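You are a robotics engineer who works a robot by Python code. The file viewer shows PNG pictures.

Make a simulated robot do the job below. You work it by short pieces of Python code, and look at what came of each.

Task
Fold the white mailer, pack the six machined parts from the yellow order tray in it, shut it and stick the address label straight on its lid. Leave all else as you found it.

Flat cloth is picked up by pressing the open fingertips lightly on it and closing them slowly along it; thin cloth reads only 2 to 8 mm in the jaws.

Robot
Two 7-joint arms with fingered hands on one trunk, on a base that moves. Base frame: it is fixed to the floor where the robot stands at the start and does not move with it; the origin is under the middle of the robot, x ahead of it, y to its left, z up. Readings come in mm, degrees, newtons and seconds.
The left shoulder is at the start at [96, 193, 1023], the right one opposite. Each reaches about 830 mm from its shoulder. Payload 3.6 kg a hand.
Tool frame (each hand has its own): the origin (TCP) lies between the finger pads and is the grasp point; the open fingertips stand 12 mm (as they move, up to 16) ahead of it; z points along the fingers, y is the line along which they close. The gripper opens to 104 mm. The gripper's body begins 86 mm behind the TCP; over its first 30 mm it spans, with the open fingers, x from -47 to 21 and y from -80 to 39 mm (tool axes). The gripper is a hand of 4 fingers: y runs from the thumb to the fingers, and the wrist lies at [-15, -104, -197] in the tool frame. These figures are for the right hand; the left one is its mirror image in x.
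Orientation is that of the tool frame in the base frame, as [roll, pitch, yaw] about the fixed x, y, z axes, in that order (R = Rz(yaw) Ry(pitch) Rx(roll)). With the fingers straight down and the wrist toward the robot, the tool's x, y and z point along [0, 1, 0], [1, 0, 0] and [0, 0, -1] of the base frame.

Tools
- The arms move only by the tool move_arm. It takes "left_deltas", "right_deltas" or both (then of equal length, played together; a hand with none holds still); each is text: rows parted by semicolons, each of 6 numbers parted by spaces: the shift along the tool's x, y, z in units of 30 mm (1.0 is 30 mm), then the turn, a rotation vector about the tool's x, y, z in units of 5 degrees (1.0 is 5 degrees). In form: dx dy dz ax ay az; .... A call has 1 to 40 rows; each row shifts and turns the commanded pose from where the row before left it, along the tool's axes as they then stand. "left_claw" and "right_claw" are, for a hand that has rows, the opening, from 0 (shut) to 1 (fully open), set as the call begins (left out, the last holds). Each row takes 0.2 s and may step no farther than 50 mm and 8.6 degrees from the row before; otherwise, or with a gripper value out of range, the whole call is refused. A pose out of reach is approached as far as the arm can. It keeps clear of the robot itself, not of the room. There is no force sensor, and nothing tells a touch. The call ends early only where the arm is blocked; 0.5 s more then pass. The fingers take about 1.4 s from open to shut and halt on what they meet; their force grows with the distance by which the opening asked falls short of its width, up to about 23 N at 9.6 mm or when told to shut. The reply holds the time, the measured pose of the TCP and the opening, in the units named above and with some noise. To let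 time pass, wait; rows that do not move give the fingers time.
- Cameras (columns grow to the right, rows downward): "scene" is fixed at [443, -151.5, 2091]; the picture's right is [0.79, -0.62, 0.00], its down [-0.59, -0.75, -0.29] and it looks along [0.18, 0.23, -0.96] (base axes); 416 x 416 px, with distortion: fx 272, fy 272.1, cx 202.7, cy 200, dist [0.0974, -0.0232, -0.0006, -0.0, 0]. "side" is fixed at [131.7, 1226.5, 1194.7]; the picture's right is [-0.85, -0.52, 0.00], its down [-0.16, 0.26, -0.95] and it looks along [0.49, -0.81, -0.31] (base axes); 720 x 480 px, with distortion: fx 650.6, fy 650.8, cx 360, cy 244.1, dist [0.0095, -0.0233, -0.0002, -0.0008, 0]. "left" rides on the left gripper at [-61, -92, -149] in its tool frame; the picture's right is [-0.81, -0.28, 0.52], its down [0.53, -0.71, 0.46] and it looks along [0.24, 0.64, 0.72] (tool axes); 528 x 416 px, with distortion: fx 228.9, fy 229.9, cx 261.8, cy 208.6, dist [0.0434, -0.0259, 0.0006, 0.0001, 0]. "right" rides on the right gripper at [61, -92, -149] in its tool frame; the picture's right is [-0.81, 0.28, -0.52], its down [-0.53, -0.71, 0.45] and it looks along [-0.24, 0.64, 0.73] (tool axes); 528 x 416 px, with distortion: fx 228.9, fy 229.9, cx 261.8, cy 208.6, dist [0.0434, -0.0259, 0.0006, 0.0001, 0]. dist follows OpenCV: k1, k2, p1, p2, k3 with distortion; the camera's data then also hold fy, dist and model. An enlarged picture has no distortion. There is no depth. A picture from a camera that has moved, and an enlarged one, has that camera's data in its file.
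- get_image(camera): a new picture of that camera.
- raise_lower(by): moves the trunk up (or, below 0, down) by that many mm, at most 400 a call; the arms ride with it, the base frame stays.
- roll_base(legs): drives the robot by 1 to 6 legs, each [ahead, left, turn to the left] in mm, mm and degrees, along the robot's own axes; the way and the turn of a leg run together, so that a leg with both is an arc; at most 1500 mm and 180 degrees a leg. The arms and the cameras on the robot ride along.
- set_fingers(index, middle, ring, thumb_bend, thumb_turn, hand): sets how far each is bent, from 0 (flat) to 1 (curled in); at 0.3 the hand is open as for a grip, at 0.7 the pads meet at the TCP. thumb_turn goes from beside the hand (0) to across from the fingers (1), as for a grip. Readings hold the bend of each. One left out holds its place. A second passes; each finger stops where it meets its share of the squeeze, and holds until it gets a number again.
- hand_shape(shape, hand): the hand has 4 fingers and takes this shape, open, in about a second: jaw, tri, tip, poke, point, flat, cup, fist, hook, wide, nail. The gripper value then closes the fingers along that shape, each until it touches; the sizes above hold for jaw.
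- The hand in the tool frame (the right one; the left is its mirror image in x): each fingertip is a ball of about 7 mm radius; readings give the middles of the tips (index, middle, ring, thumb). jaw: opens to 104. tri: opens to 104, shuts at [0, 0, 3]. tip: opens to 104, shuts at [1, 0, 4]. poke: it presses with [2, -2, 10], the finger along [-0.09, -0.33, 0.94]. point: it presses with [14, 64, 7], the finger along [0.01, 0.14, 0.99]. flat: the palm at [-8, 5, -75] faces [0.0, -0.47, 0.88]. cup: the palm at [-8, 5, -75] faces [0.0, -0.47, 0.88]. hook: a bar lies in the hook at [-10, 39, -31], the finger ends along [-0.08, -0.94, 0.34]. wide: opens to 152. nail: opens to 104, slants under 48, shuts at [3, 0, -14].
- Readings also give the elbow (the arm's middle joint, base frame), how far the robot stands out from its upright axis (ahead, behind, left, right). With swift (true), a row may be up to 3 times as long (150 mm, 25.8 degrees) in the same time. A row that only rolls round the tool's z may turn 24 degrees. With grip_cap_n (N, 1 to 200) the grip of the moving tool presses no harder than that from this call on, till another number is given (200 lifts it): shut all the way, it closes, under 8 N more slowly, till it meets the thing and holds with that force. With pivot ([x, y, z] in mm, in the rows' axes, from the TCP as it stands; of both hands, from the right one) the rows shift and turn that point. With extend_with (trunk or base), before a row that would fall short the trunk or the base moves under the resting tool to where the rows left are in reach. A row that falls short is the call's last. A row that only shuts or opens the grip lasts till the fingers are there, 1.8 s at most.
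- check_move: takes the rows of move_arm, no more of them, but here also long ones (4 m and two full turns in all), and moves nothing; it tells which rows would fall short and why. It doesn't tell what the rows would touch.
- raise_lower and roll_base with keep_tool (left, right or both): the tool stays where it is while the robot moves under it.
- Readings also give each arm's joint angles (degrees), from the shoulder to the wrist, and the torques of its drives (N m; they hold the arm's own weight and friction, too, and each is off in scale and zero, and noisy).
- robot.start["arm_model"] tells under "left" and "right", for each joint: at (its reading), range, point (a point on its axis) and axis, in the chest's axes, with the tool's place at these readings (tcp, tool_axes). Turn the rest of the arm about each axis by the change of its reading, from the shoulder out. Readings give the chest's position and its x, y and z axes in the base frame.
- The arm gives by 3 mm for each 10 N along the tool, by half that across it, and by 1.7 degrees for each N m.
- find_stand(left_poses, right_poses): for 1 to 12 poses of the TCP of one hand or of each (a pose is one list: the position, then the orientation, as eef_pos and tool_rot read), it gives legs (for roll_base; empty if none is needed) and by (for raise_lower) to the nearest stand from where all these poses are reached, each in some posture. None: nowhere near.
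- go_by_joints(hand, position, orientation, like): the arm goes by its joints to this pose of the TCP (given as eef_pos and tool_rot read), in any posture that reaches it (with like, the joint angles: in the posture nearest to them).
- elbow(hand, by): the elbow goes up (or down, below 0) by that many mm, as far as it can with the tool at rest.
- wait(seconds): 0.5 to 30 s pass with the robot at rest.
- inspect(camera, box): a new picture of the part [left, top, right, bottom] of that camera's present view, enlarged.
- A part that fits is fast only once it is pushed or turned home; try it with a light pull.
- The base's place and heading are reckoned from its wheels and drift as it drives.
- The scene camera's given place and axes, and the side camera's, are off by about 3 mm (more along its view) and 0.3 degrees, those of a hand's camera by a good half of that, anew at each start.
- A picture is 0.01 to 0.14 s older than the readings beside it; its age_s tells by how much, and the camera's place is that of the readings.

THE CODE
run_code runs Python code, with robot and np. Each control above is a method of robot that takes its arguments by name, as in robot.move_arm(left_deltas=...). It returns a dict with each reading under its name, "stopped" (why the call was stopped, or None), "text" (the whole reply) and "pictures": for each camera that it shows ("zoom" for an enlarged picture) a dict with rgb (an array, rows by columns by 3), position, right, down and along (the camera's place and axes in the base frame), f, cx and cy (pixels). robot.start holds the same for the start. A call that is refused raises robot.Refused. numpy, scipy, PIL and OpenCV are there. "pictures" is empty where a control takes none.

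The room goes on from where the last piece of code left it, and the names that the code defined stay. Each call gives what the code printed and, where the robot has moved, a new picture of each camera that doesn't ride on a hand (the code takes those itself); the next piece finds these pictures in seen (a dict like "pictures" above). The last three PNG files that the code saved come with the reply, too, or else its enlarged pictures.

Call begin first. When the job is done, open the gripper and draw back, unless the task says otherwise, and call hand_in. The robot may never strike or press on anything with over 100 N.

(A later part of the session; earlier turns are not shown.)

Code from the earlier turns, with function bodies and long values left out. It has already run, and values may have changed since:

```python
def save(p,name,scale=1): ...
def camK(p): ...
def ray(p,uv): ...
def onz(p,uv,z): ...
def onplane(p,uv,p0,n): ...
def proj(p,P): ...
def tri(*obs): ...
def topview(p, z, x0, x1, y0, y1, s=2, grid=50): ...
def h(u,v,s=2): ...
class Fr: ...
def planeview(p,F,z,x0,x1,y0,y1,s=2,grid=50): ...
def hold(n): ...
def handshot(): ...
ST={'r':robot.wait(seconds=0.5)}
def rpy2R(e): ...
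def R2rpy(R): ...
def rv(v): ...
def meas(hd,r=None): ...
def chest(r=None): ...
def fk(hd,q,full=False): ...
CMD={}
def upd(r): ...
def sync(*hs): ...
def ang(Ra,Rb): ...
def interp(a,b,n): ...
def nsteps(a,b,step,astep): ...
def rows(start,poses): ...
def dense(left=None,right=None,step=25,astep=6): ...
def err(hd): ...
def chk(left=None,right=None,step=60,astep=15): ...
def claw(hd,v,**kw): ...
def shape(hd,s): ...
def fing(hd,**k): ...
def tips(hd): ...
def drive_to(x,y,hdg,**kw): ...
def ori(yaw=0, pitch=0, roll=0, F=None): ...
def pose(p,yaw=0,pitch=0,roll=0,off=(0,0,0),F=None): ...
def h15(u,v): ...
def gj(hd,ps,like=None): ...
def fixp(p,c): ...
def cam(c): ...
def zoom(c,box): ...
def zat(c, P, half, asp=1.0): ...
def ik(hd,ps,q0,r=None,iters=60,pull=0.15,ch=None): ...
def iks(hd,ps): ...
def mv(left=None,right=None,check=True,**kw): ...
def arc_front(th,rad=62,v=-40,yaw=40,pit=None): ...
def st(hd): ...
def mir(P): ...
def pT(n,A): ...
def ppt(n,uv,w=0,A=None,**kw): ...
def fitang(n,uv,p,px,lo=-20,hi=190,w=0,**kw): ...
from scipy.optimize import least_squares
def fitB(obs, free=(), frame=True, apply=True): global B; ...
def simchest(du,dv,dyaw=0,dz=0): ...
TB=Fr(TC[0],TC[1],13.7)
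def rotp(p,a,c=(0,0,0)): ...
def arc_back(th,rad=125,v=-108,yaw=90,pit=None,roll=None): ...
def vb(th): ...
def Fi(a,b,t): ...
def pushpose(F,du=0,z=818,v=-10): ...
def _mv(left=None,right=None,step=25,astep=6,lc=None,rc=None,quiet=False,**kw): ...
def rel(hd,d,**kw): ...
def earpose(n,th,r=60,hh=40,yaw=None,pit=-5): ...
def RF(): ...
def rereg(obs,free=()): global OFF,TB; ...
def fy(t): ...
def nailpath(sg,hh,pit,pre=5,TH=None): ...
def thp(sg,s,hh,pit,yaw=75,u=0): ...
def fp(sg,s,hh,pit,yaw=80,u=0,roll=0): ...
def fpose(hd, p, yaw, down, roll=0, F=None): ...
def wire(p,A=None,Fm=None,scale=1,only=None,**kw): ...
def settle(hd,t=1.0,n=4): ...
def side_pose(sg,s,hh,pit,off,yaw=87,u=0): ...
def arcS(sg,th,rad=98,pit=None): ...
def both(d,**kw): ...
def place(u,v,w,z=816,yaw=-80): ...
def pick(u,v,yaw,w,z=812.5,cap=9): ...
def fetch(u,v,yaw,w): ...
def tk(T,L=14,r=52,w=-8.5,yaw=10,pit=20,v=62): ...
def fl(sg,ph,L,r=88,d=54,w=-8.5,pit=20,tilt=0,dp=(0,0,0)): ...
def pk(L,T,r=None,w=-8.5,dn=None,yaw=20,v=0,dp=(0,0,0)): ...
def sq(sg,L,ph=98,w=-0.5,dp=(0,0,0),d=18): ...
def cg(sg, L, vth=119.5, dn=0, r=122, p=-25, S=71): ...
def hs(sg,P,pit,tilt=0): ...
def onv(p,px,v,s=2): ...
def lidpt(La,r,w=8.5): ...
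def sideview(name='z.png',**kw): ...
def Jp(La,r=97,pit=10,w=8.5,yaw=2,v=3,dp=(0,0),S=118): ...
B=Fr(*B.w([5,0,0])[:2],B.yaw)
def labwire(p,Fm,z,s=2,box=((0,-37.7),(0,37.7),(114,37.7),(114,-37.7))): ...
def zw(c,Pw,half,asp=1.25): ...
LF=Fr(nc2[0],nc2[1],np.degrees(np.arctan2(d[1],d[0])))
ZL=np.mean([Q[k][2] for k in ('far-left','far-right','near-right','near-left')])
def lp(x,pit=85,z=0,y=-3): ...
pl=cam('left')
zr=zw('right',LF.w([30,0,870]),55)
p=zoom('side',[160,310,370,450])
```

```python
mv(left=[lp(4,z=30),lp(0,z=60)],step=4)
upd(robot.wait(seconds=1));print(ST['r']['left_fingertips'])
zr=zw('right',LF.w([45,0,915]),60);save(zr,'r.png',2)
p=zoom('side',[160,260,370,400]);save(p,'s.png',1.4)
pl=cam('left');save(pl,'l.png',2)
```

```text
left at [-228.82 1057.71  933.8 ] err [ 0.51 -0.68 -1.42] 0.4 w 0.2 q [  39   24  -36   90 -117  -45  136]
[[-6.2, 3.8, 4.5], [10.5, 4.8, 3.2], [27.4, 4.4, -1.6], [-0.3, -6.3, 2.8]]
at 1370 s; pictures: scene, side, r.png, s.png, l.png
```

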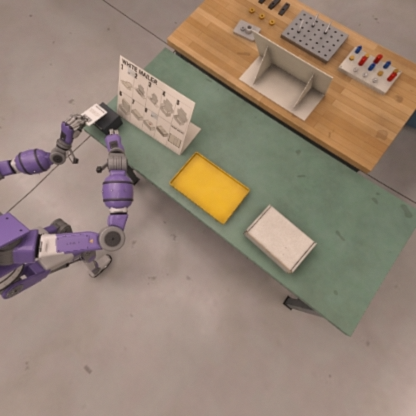

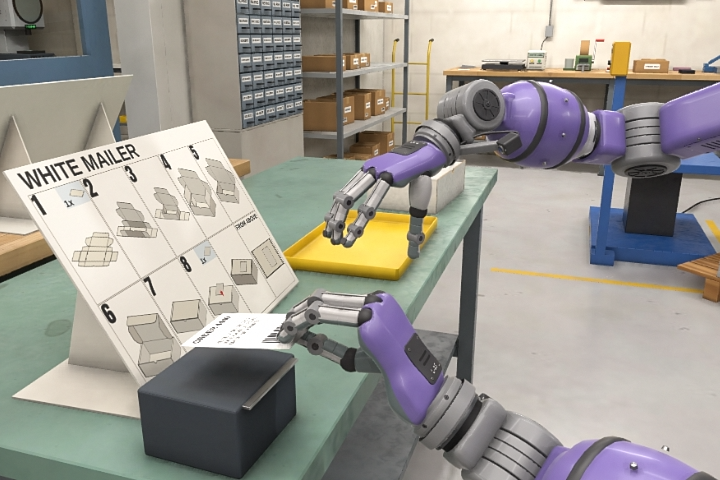

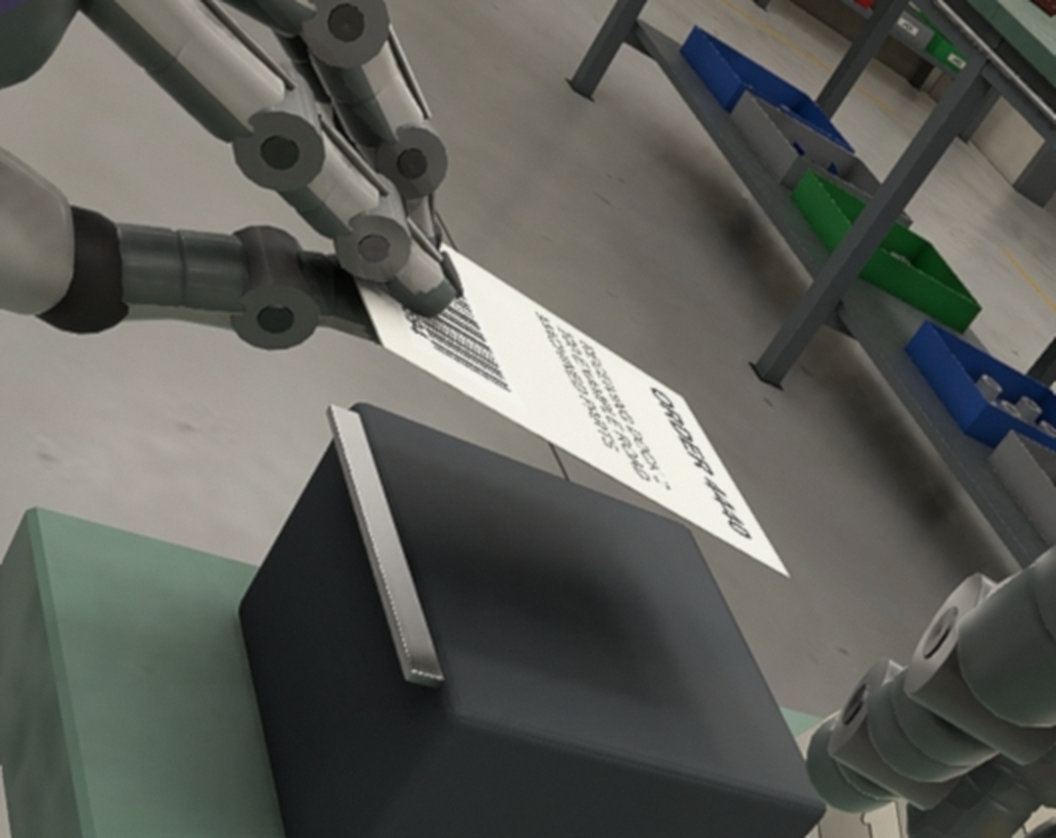

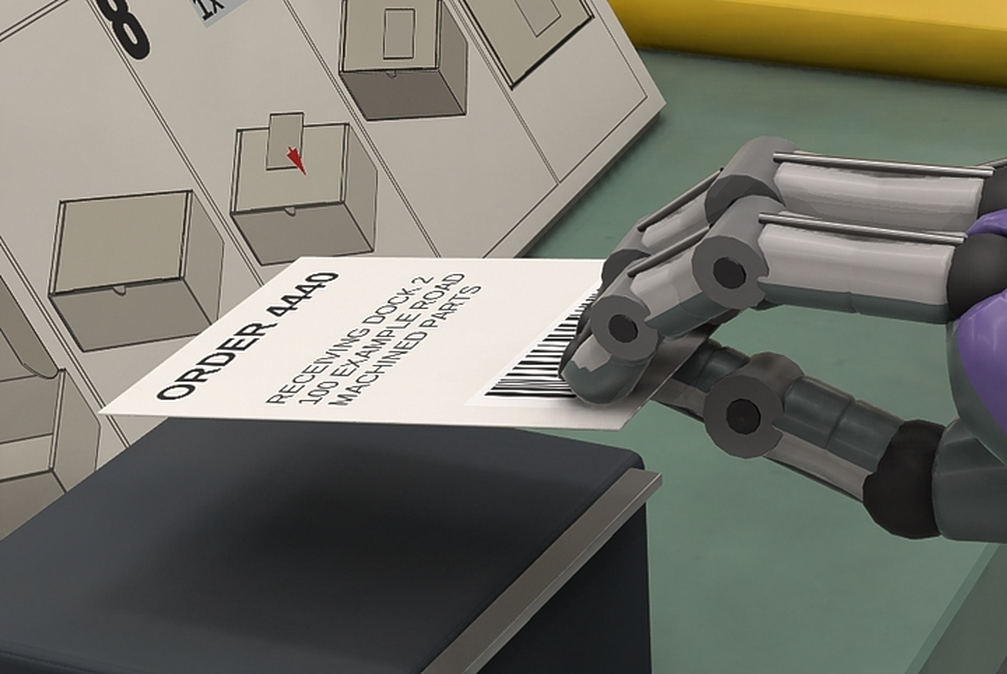

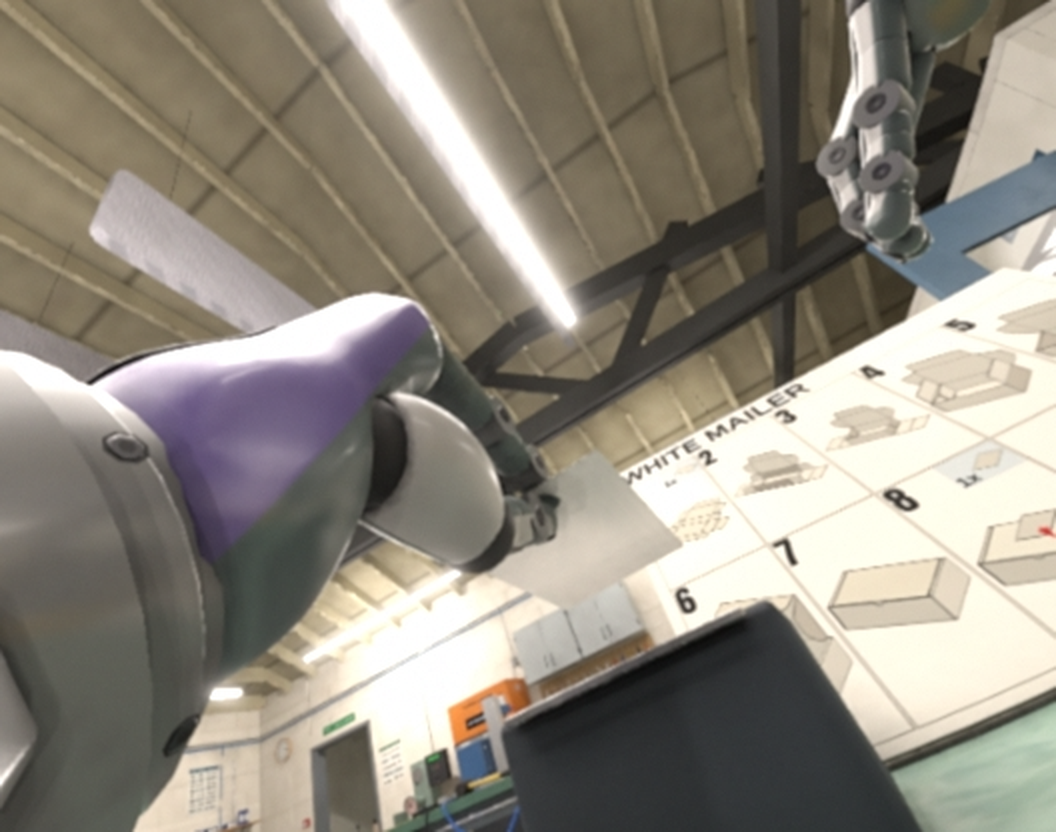

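```python
LC={'nr':(0,-38.2,0),'nl':(0,38.2,0),'fl':(115,38.2,0),'fr':(115,-38.2,0)}
def fitlab(obs,F,x0):
    def res(x):
        Rr=rv([0,0,x[5]])@rv([0,x[4],0])@rv([x[3],0,0]);o=[]
        for p,s,k,px in obs:
            Pw=F.w(Rr@np.array(LC[k],float)+x[:3]);c,v=ray(p,h(px[0],px[1],s));d=Pw-c;o+=list(d-v*(d@v))
        return np.array(o)
    s=least_squares(res,x0);x=s.x
    print('near-edge mid',np.round(x[:3],1),'roll %.1f droop %.1f yaw %.1f'%tuple(x[3:]),'res',np.round(np.linalg.norm(s.fun.reshape(-1,3),axis=1),1))
    return F.w(x[:3]),F.R@rv([0,0,x[5]])@rv([0,x[4],0])@rv([x[3],0,0])
obs=[(pl,2,'nr',(596,452)),(pl,2,'fr',(681,543)),(pl,2,'fl',(564,609)),(zr,2,'nr',(381,345)),(zr,2,'fr',(788,576)),(zr,2,'fl',(675,390))]
Pl,Rl=fitlab(obs,LF,[-12,0,935,0,12,0])
Pt,Rt_=meas('left');LABT=(Rt_.T@(Pl-Pt),Rt_.T@Rl);print(LABT)
```

```text
near-edge mid [-13.5  -1.8 935.9] roll -1.2 droop 7.4 yaw 1.5 res [1.  1.6 0.8 1.1 1.7 0.9]
(array([  1.84,   1.  , -10.75]), array([[ 0.02,  1.  ,  0.03],
       [-0.03, -0.03,  1.  ],
       [ 1.  , -0.02,  0.03]]))
at 1370 s; pictures: none, as the robot has not moved
```

```python
mv(left=[lp(-80,78,115)],right=[pose([-120,-330,1040],50,15,F=LF)],step=15)
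x,y,_=B.w([-660,-165,0]);print(TB.l([x,y,0]))
x0,y0,h0=ST['r']['robot x, y, heading'];t0=TB.l([x0,y0,0]);t1=TB.l([x,y,0])
xa,ya,_=TB.w([t0[0],t1[1],0]);drive_to(xa,ya,h0)
print(B.l(meas('left')[0]),B.l(meas('right')[0]),ST['r']['left_fingertips'])
pl=cam('left');save(wire(pl,scale=2,only=['base','LID','F','SL','SR']),'l.png');pr=cam('right');save(wire(pr,scale=2,only=['base','LID','F','SL','SR']),'r.png')
```

```text
left at [-309.83 1055.09  992.1 ] err [-0.67  0.77  1.46] 0.2 w 0.2 q [ 21  24 -22 122 -95 -28 105]
right at [-331.32  726.59 1041.1 ] err [-2.3   0.71  1.1 ] 0.3 w 97.6 q [ 81  74 -42 125  90 -53  -1]
[-514.73  356.96    0.  ]
[160.5, -511.2, 15.5]
[-214.57   17.61  990.4 ] [-233.64 -310.97 1039.7 ] [[-5.9, 2.3, 3.7], [10.3, 4.6, 3.1], [27.4, 4.4, -1.6], [0.1, -6.6, 2.9]]
at 1387 s; pictures: scene, side, l.png, r.png
```

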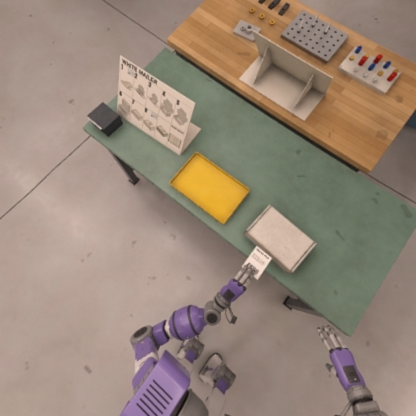

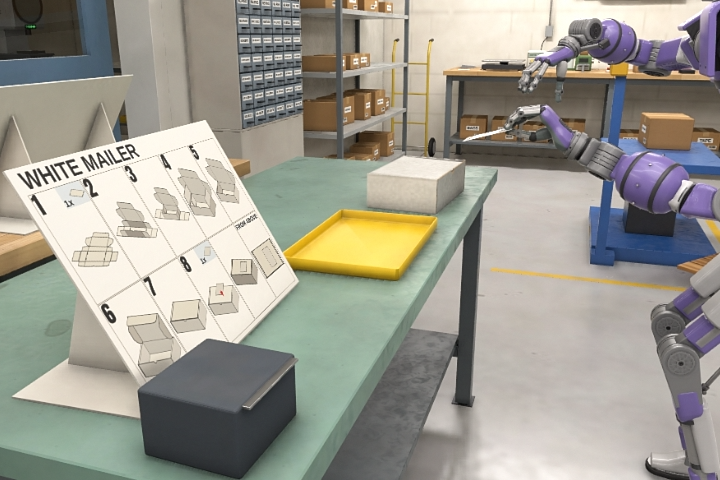

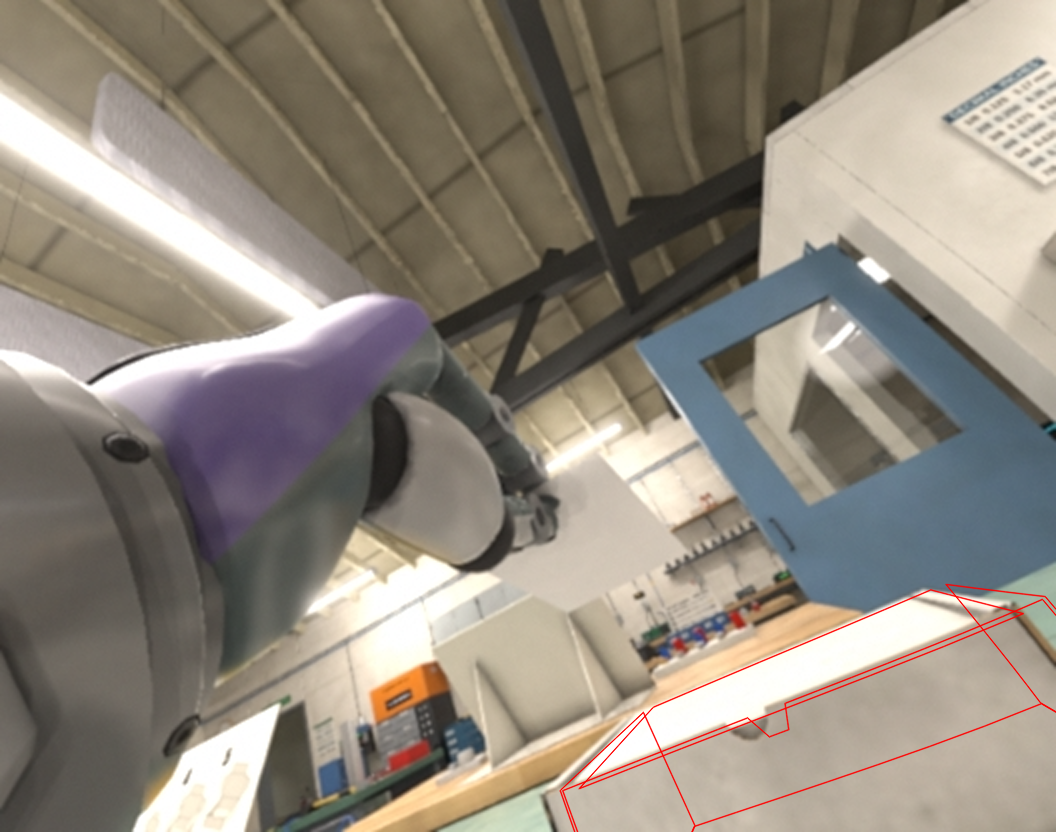

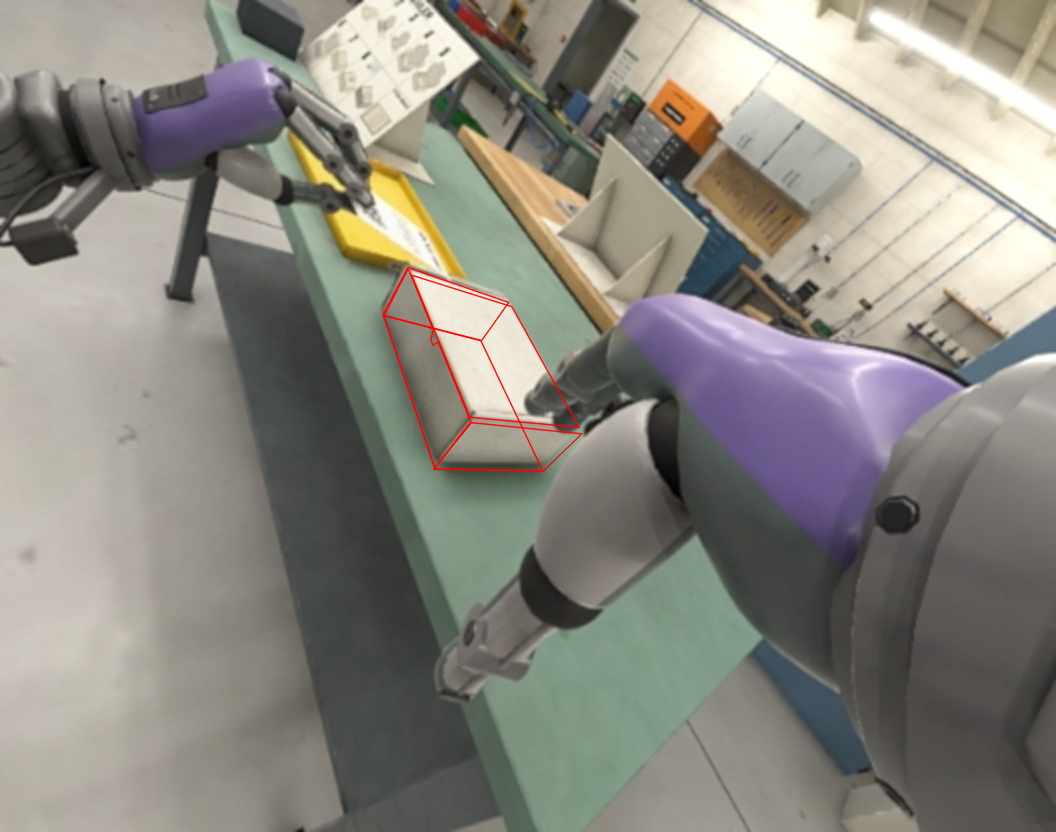

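```python
x0,y0,h0=ST['r']['robot x, y, heading']
x,y,_=B.w([-645,-160,0]);drive_to(x,y,h0)
print(B.l(meas('left')[0]),B.l(meas('right')[0]))
mv(right=[pose([-20,-230,990],65,15)],left=[pose([-190,20,990],3,76)],step=15)
pl=cam('left');save(wire(pl,scale=2,only=['base','LID','F','SL','SR']),'l.png')
zr=zat('right',(0,0,860),110,1.25);save(wire(zr,scale=2,only=['base','LID','F','SL','SR']),'r.png')
```

```text
[224.7, -471.7, 15.5]
[-141.46   43.16  990.5 ] [-160.81 -285.27 1039.9 ]
left at [-191.25   18.46  989.4 ] err [-1.25 -1.54 -0.6 ] 0.3 w 0.2 q [ 12  23 -24 130 -95 -30  99]
right at [ -19.93 -230.19  990.4 ] err [ 0.07 -0.19  0.4 ] 0.4 w 97.6 q [ 90  43 -48  83  92 -63 -32]
at 1397 s; pictures: scene, side, l.png, r.png
```

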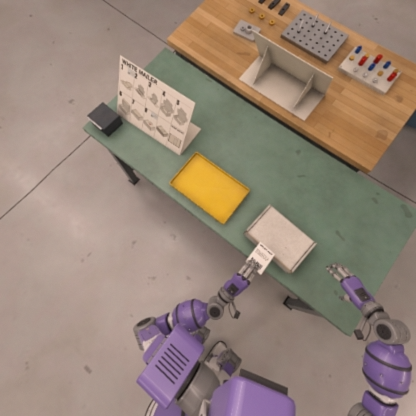

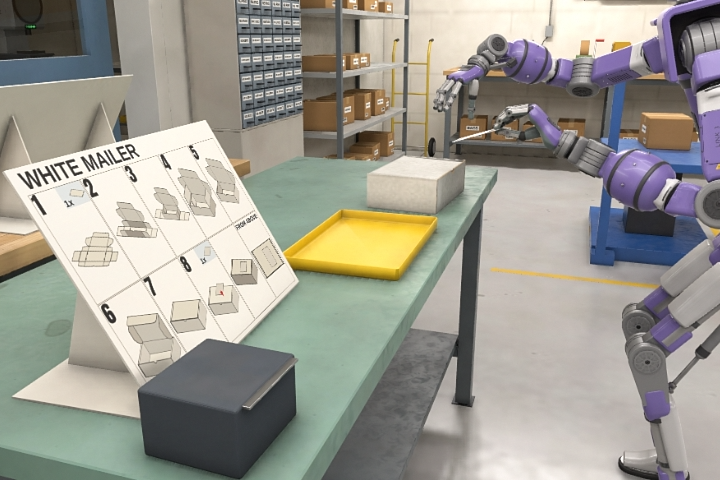

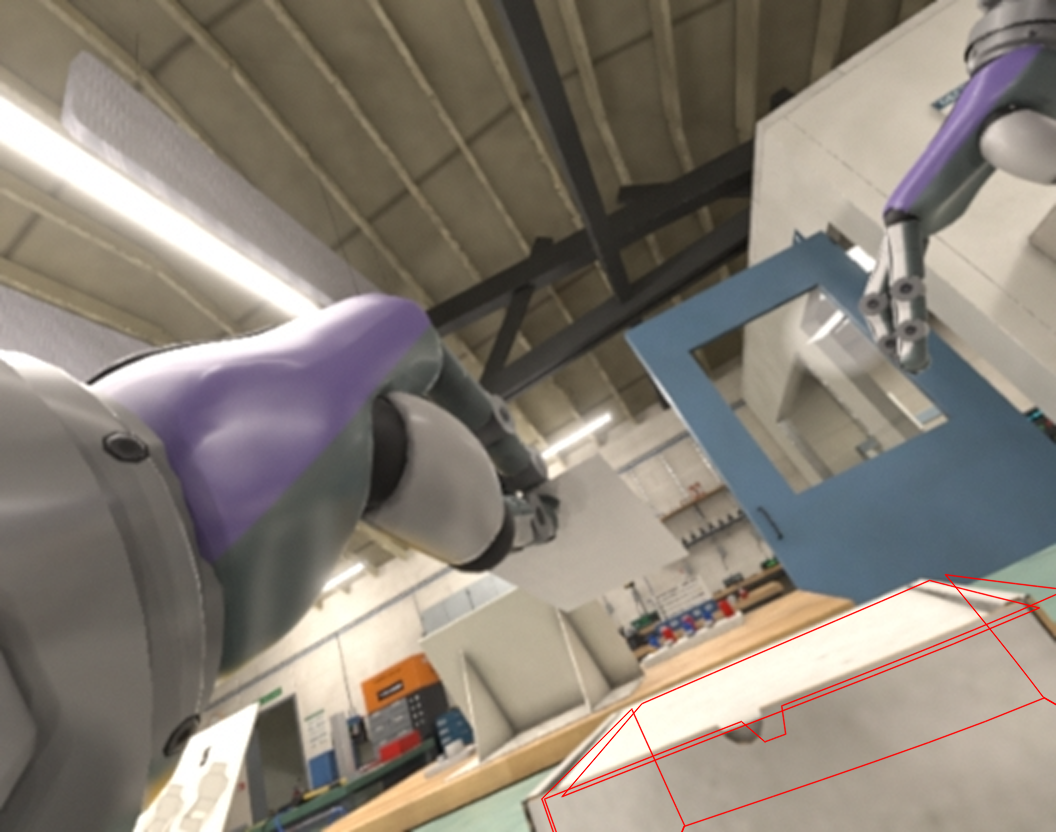

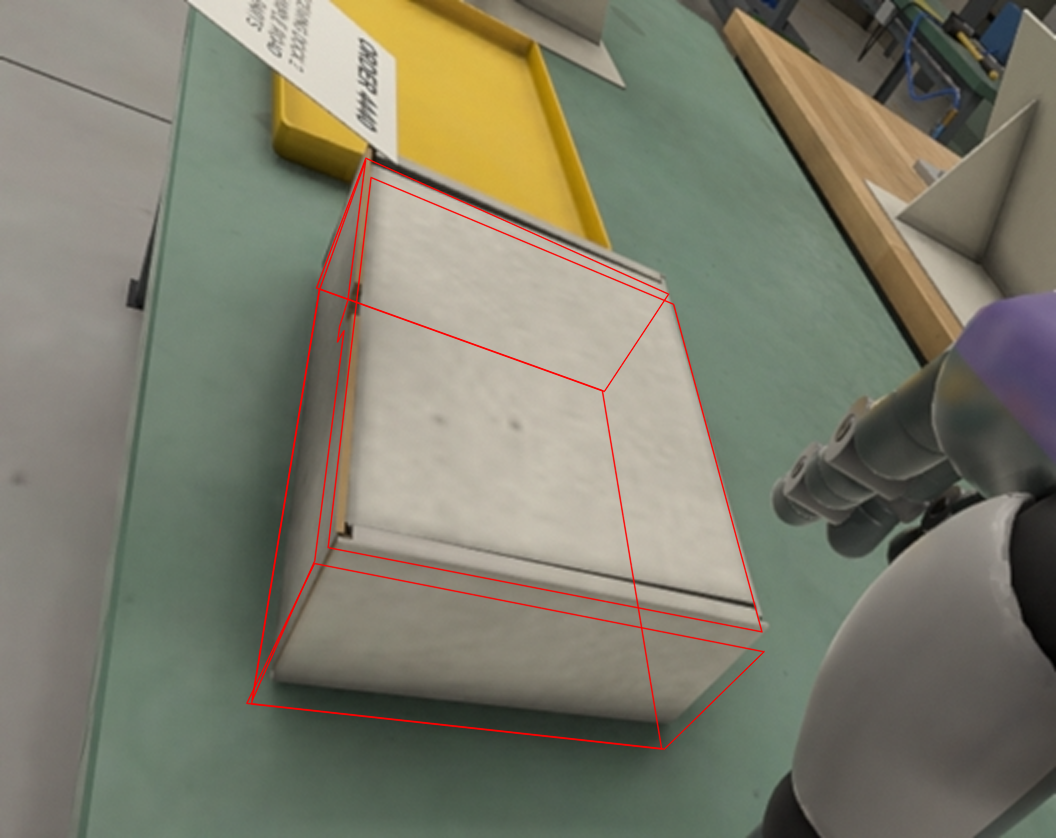

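```python
obs=[(zr,2,'SR',(-85.5,-209),-1.5,(334,539)),(zr,2,'SR',(85.5,-209),-1.5,(768,625)),(zr,2,'SR',(-85.5,-127.5),-1.5,(273,680)),(zr,2,'SR',(85.5,-127.5),-1.5,(667,723)),(zr,2,'SL',(85.5,209),-1.5,(665,277)),(zr,2,'SL',(-85.5,209),-1.5,(370,147)),
(pl,2,'SL',(-85.5,209),-1.5,(522,803)),(pl,2,'SR',(-85.5,-209),-1.5,(1026,595)),(pl,2,'SR',(85.5,-209),-1.5,(921,579))]
s=fitB(obs)
def labpose(u=2.5,v=0,tilt=20,dz=0,yaw=0,roll=0):
    # far edge mid on the lid at u+57.5
    Rr=rv([0,0,yaw])@rv([0,tilt,0])@rv([roll,0,0]);far=np.array([u+57.5,v,884.7+dz]);P=B.w(far-Rr@np.array([115,0,0.]));Rw=B.R@Rr
    Rt=Rw@LABT[1].T;return (P-Rt@LABT[0],Rt)
print(chk(left=[labpose(dz=40),labpose(dz=0)]))
mv(left=[labpose(u=-40,dz=50),labpose(dz=25)],step=12)
zl=zoom('left',[215,200,385,335]);save(zl,'l.png',2)
zr=zat('right',(0,0,900),80,1.25);save(wire(zr,scale=2,only=['LID','SL','SR']),'r.png')
```

```text
shift [ 3.39 13.71  0.  ] yaw 10.09 {} res [1.12 0.69 1.4  1.46 0.75 0.73 1.09 2.12 2.51]
every row is in reach
left fingertips at the last pose, as now bent (base frame): [[809.0, -215.0, 921.0], [807.0, -199.0, 924.0], [800.0, -183.0, 925.0], [804.0, -210.0, 913.0]]
left at [-41.19  -3.27 945.3 ] err [-2.98 -1.23  0.58] 0.3 w 0.2 q [ 39  17 -27  98 -96 -22 109]
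at 1406 s; pictures: scene, side, l.png, r.png
```

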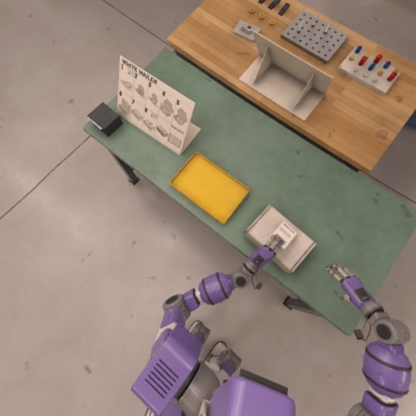

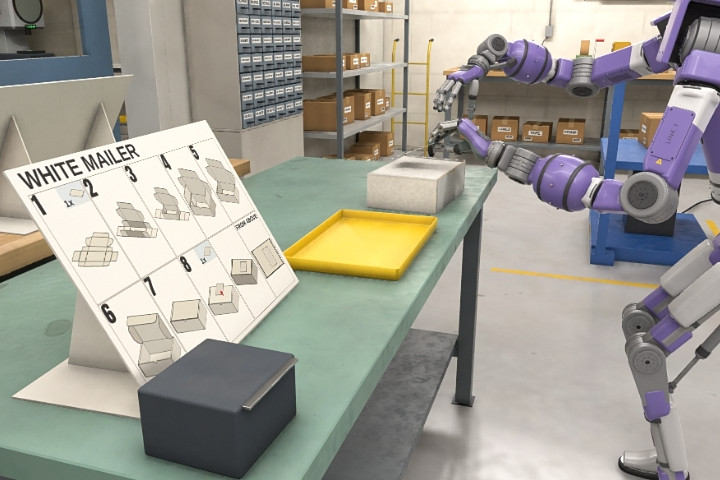

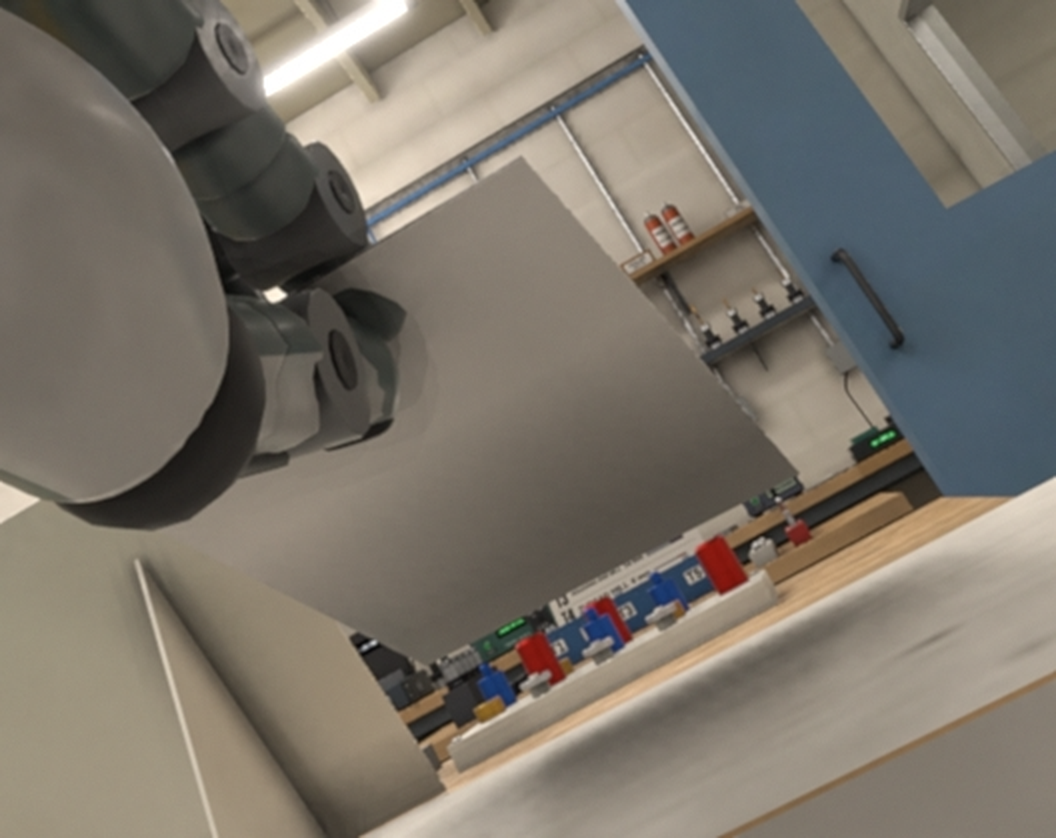

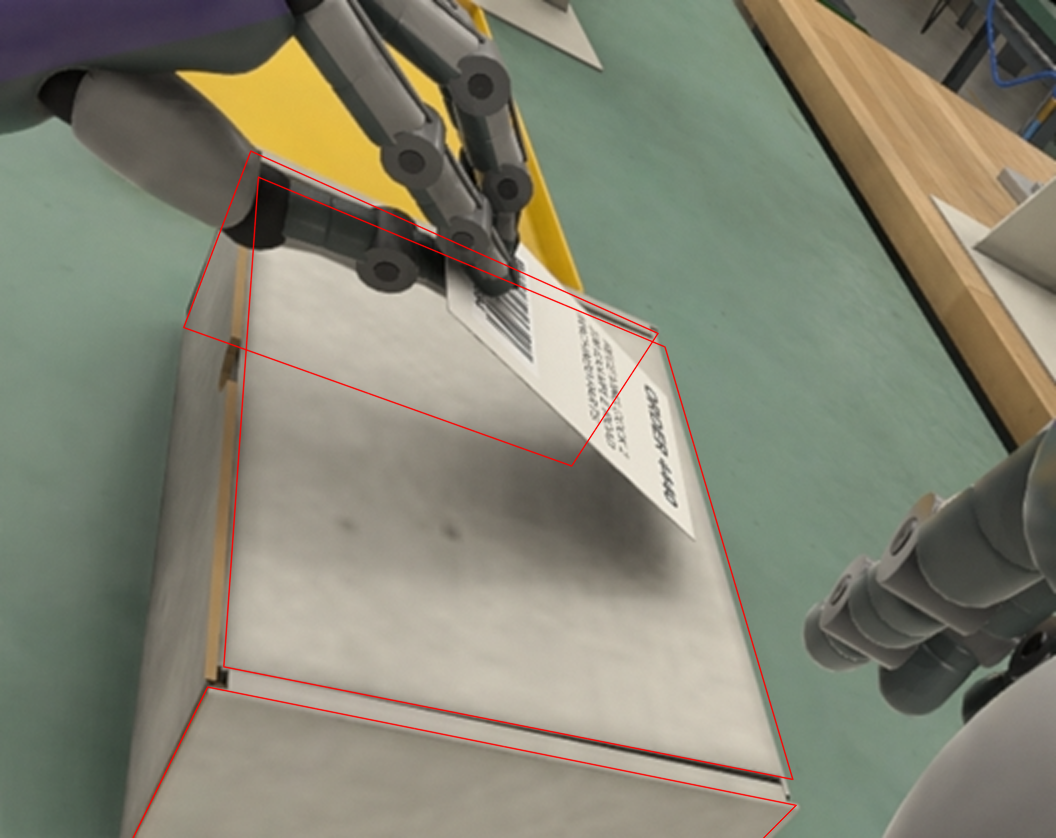

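```python
obs=[(zl,2,'nr',(521,157)),(zl,2,'fr',(800,478)),(zl,2,'fl',(427,665)),(zr,2,'nr',(448,310)),(zr,2,'fr',(695,540)),(zr,2,'fl',(662,368))]
Pl,Rl=fitlab(obs,B,[-50,0,950,0,20,0])
for k,a,b in (('nr',(521,157),(448,310)),('fr',(800,478),(695,540)),('fl',(427,665),(662,368))):
    X,e=tri((zl,h(*a,2)),(zr,h(*b,2)));print(k,np.round(B.l(X),1),np.round(e,1))
zs=zoom('scene',[240,198,322,280]);save(zs,'s.png',2.4)
```

```text
near-edge mid [-50.5  -1.6 950.4] roll 4.7 droop 22.8 yaw 1.5 res [1.4 1.3 4.2 0.8 1.8 6.1]
nr [-49.5 -38.3 947.1] [0. 0.]
fr [ 55.9 -38.3 902.9] [0.4 0.4]
fl [ 53.5  39.  909.6] [5. 5.]
at 1408 s; pictures: s.png
```

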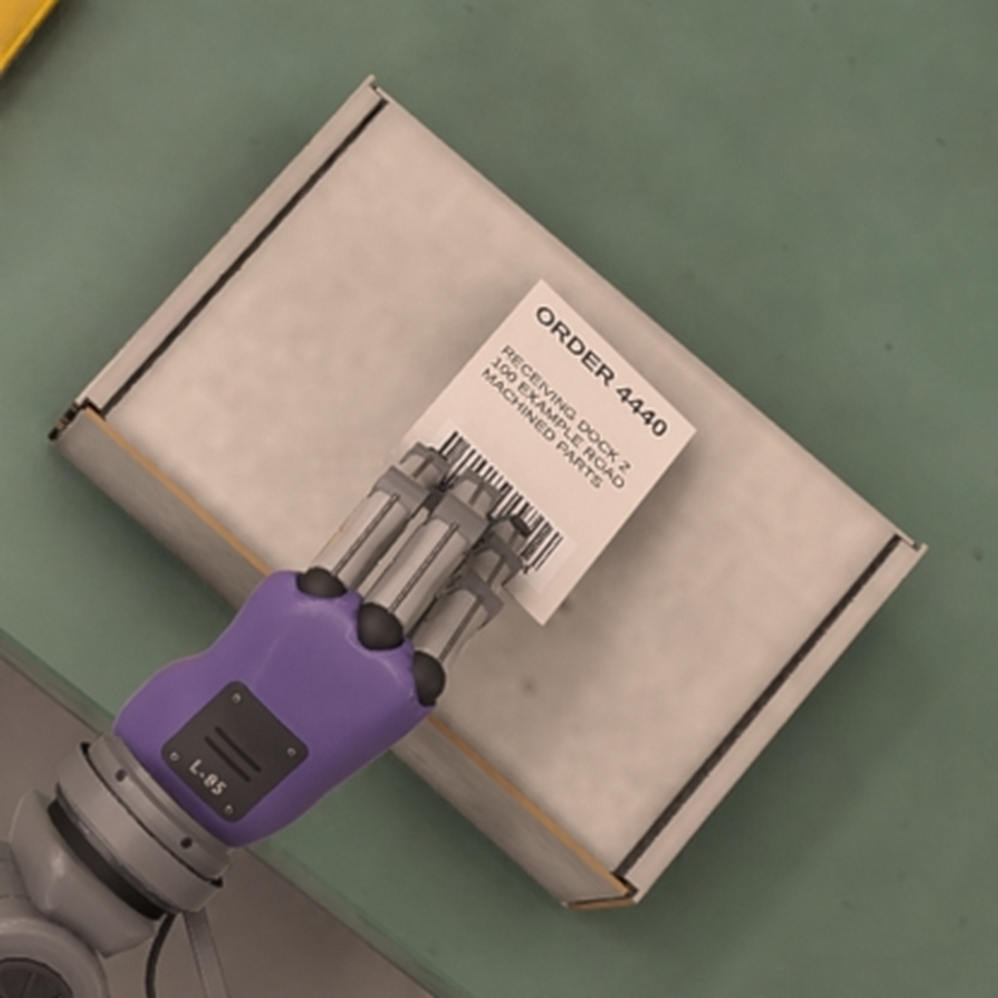

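```python
BC={'bl':(85.5,129,883),'br':(85.5,-129,883),'fl':(-85.5,129,883),'fr':(-85.5,-129,883)}
def regscene(p,s,px):
    # move the scene picture's camera so that the box's top corners fall on B
    W=np.array([B.l(onz(p,h(*px[k],s),883))[:2] for k in px]);M=np.array([BC[k][:2] for k in px])
    def res(x): return ((W@rv([0,0,x[2]])[:2,:2].T+x[:2])-M).ravel()
    x=least_squares(res,[0,0,0]).x;print('scene reg',x,np.round(res(x),1))
    Rz=rv([0,0,x[2]]);q=dict(p);q['position']=B.w(Rz@B.l(p['position'])+[x[0],x[1],0])
    for k in ('right','down','along'): q[k]=Rz@np.array(p[k])
    return q,x
BPX={'bl':(370,74),'br':(928,548),'fl':(76,402),'fr':(634,903)}
zs2,XR=regscene(zs,2.4,BPX)
obs=[(zl,2,'nr',(521,157)),(zl,2,'fr',(800,478)),(zl,2,'fl',(427,665)),(zr,2,'nr',(448,310)),(zr,2,'fr',(695,540)),(zs2,2.4,'fl',(541,279)),(zs2,2.4,'fr',(697,427)),(zs2,2.4,'nr',(543,626))]
Pl,Rl=fitlab(obs,B,[-50,0,950,0,20,0])
for k,a,b in (('nr',(521,157),(543,626)),('fr',(800,478),(697,427)),('fl',(427,665),(541,279))):
    X,e=tri((zl,h(*a,2)),(zs2,h(*b,2.4)));print(k,np.round(B.l(X),1),np.round(e,1))
```

```text
scene reg [ 9.03 15.12  1.63] [ 0.2  1.1  0.1 -0.8  0.  -0.  -0.3 -0.3]
near-edge mid [-48.9   0.2 948.6] roll 2.6 droop 22.6 yaw -0.7 res [0.4 1.3 0.9 0.6 0.6 1.8 0.2 0.5]
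nr [-50.5 -38.1 946.9] [0.3 0.3]
fr [ 55.8 -38.8 903.3] [0.7 0.7]
fl [ 58.8  36.5 905.7] [1.2 1.2]
at 1408 s; pictures: none, as the robot has not moved
```

```python
Pt,Rt_=CMD['left'];LABT=(Rt_.T@(Pl-Pt),Rt_.T@Rl)
mv(left=[labpose(dz=18,tilt=21.5),labpose(dz=6,tilt=21.5)],step=4,astep=1.5)
print(np.round(B.l(tips('left')),1))
zl=zoom('left',[215,200,385,335]);save(zl,'l.png',2)
zr=zat('right',(0,0,900),80,1.25);save(zr,'r.png',2)
zs=zoom('scene',[240,198,322,280]);save(zs,'s.png',2.4)
```

```text
left at [-37.23  -2.15 927.8 ] err [-1.09 -0.08 -1.47] 0.3 w 0.2 q [  40   17  -30   94 -101  -28  117]
[[-32.2  -8.5 928.5]
 [-33.   10.9 931.2]
 [-37.6  25.8 930.8]
 [-36.9  -1.8 920.3]]
at 1415 s; pictures: scene, side, l.png, r.png, s.png
```

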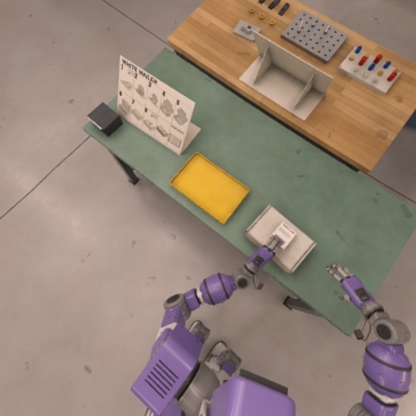

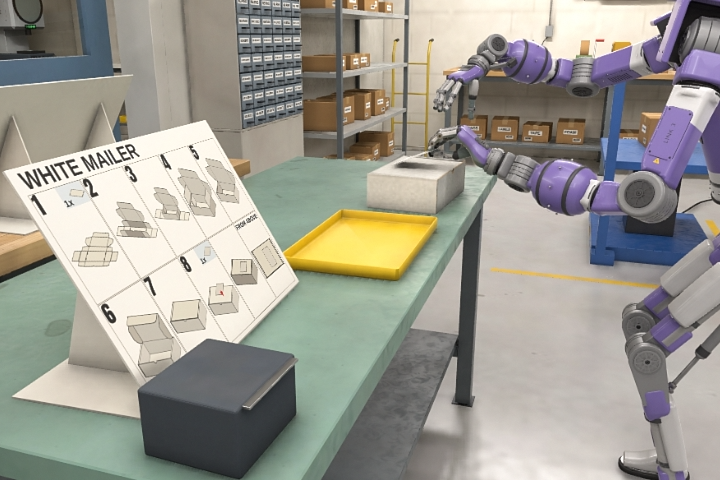

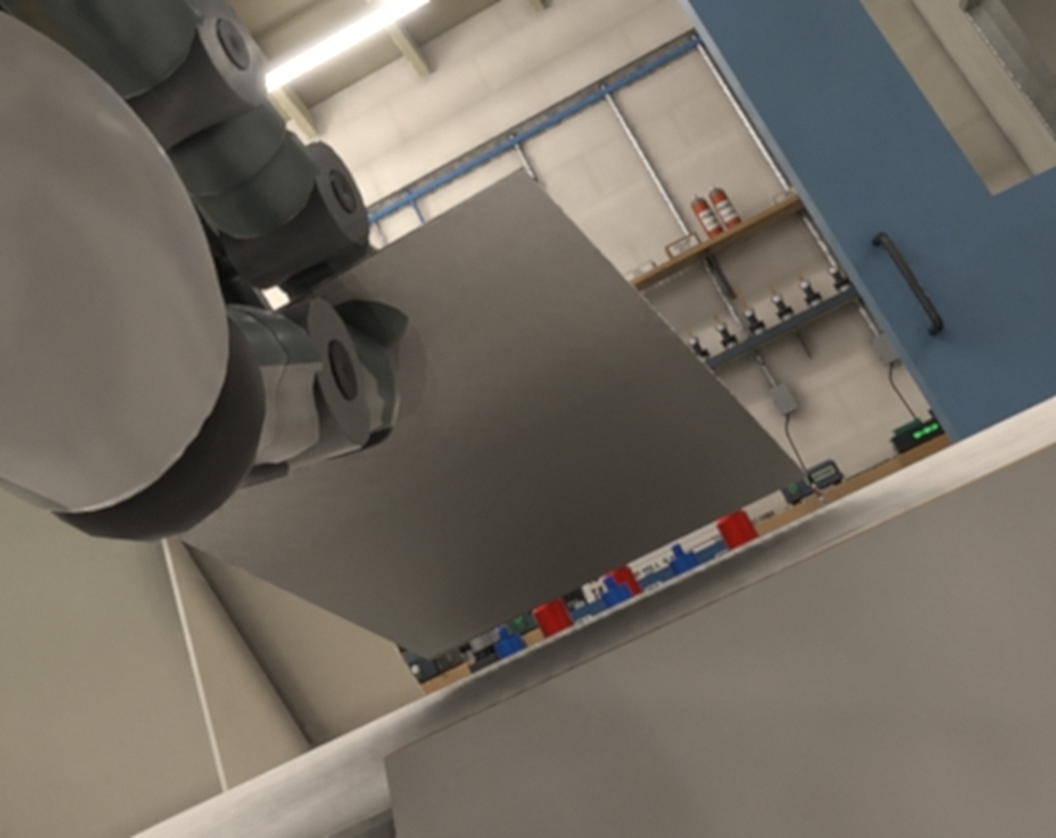

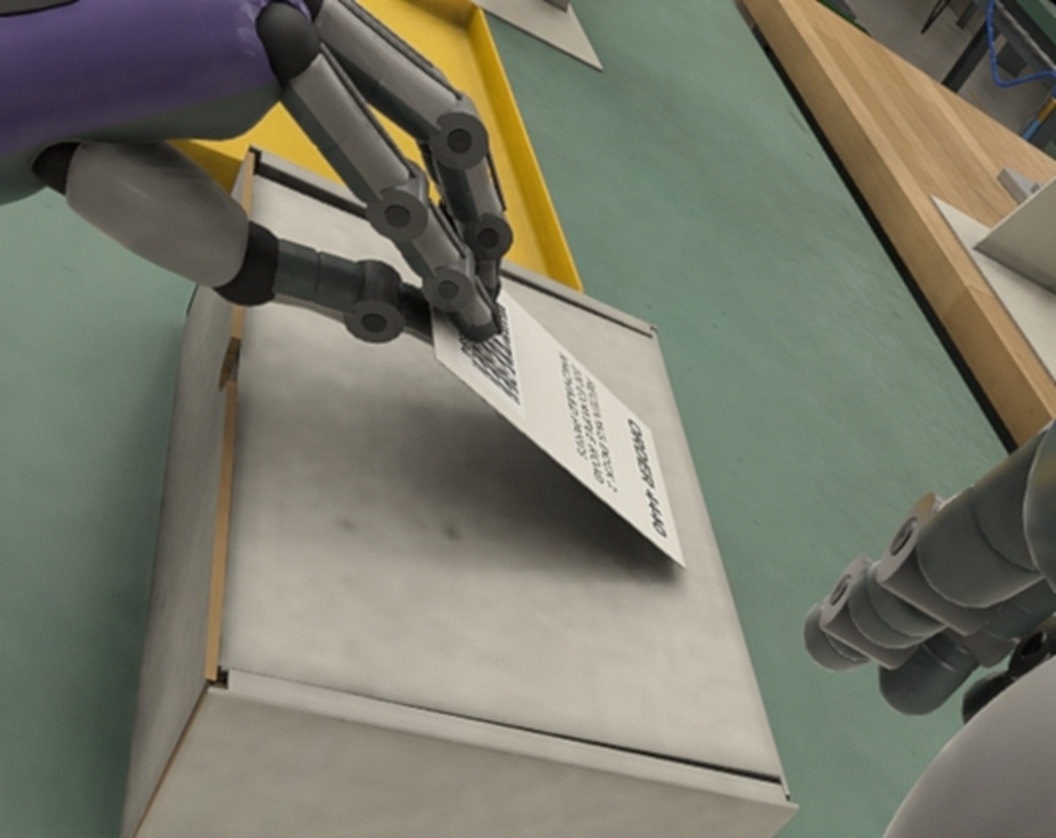

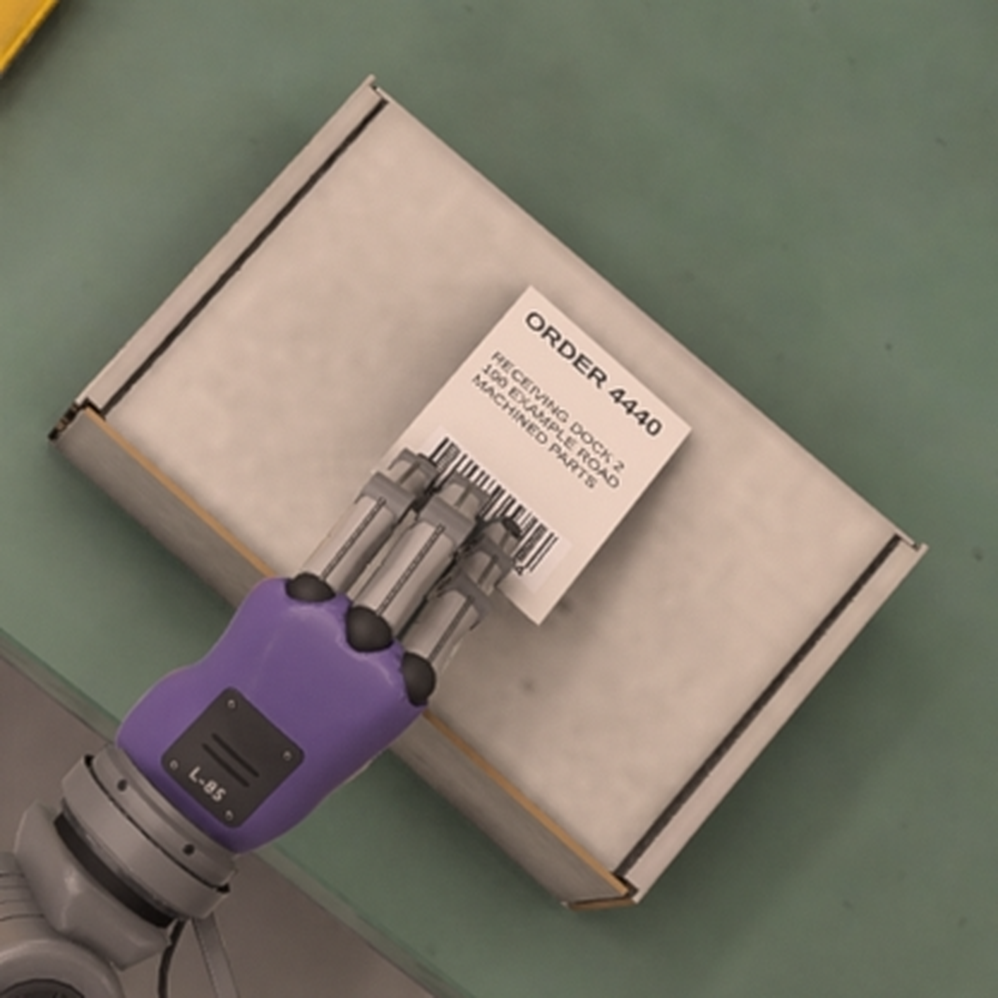

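```python
zs2,XR=regscene(zs,2.4,BPX)
obs=[(zl,2,'nr',(522,167)),(zl,2,'fr',(803,474)),(zl,2,'fl',(428,658)),(zr,2,'nr',(436,358)),(zr,2,'fr',(684,567)),(zs2,2.4,'fl',(532,285)),(zs2,2.4,'fr',(691,429)),(zs2,2.4,'nr',(539,625))]
Pl,Rl=fitlab(obs,B,[-50,0,930,0,20,0])
for k,a,b in (('nr',(522,167),(539,625)),('fr',(803,474),(691,429)),('fl',(428,658),(532,285))):
    X,e=tri((zl,h(*a,2)),(zs2,h(*b,2.4)));print(k,np.round(B.l(X),1),np.round(e,1))
for k,b in (('fr',(691,429)),('fl',(532,285))): print(k,B.l(onz(zs2,h(*b,2.4),890)))
for yw,pt in ((60,10),(75,10),(85,15)):
    print(yw);iks('right',pose([52,0,895],yw,pt))
iks('right',fpose('right',[52,0,895],55,45));print()
iks('right',fpose('right',[52,0,895],70,50))
```

```text
scene reg [ 9.03 15.12  1.63] [ 0.2  1.1  0.1 -0.8  0.  -0.  -0.3 -0.3]
near-edge mid [-47.1  -0.6 933. ] roll 0.4 droop 21.5 yaw -0.5 res [0.5 0.9 0.4 0.9 1.1 1.2 0.8 0.6]
nr [-47.  -38.7 932.5] [0.3 0.3]
fr [ 58.3 -39.6 891.3] [0.2 0.2]
fl [ 60.5  36.1 890.9] [0.8 0.8]
fr [ 58.75 -40.   890.  ]
fl [ 61.11  35.35 890.  ]
60
75
85
   [ 99   3 -59  42  64 -69 -19] margin 26 elbow [-268. -310. 1090.]
at 1415 s; pictures: none, as the robot has not moved
```

```python
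c,C=chest()
for hd in ('left','right'):
    P,Rr,pts,axs=fk(hd,ST['r'][hd+'_joint angles'],True);print(hd,[np.round(B.l(c+C@pts[i])) for i in (1,3,5)])
print(B.l(np.r_[ST['r']['robot x, y, heading'][:2],0]),ST['r']['robot x, y, heading'],B.yaw)
for nm,ps in [('j60,25',pose([52,0,893],60,25)),('j55,35',pose([52,0,893],55,35)),('j70,30',pose([52,0,893],70,30)),('f55,30',fpose('right',[52,0,893],55,30)),('f60,40',fpose('right',[52,0,893],60,40))]:
    up=(ps[0]+[0,0,60],ps[1]);print(nm,chk(right=[up,ps])[:110]);q,e,m,el=ik('right',ps,ST['r']['right_joint angles']);print(np.round(q),e,m)
```

```text
left [array([-603.,   40., 1173.]), array([-523.,  123.,  882.]), array([-256.,   12.,  887.])]
right [array([-568., -344., 1173.]), array([-326., -518., 1076.]), array([ -82., -386., 1154.])]
[-655.48 -158.42    0.  ] [225.0, -471.6, 15.5] 10.093488515848685
j60,25 every row is in reach
right fingertips at the last pose, as now bent (base frame): [[906.0, -140.0, 915.0], [9
[ 91.  -3. -40.  33.  79. -41. -53.] 3.880540043204077e-07 20.297679894920204
j55,35 every row is in reach
right fingertips at the last pose, as now bent (base frame): [[908.0, -145.0, 924.0], [9
[ 82.   2. -41.  46.  81. -30. -51.] 3.9227542144715005e-07 25.03925316044626
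j70,30 right hand would fall short: row 6 (row 6: the arm is stretched; short by 40.0 mm and 0.0 degrees; the last po
[100. -10. -22.   3.  91. -51. -90.] 22.36048737696103 0.705201787065235
f55,30 every row is in reach
right fingertips at the last pose, as now bent (base frame): [[883.0, -229.0, 860.0], [8
[ 89.  12. -56.  58.  64. -54. -18.] 3.983643102990288e-07 35.430884809667816
f60,40 every row is in reach
right fingertips at the last pose, as now bent (base frame): [[884.0, -235.0, 868.0], [9
[ 97.   5. -56.  41.  68. -65. -29.] 4.4221876739742624e-07 27.803432814589826
at 1420 s; pictures: scene, side
```

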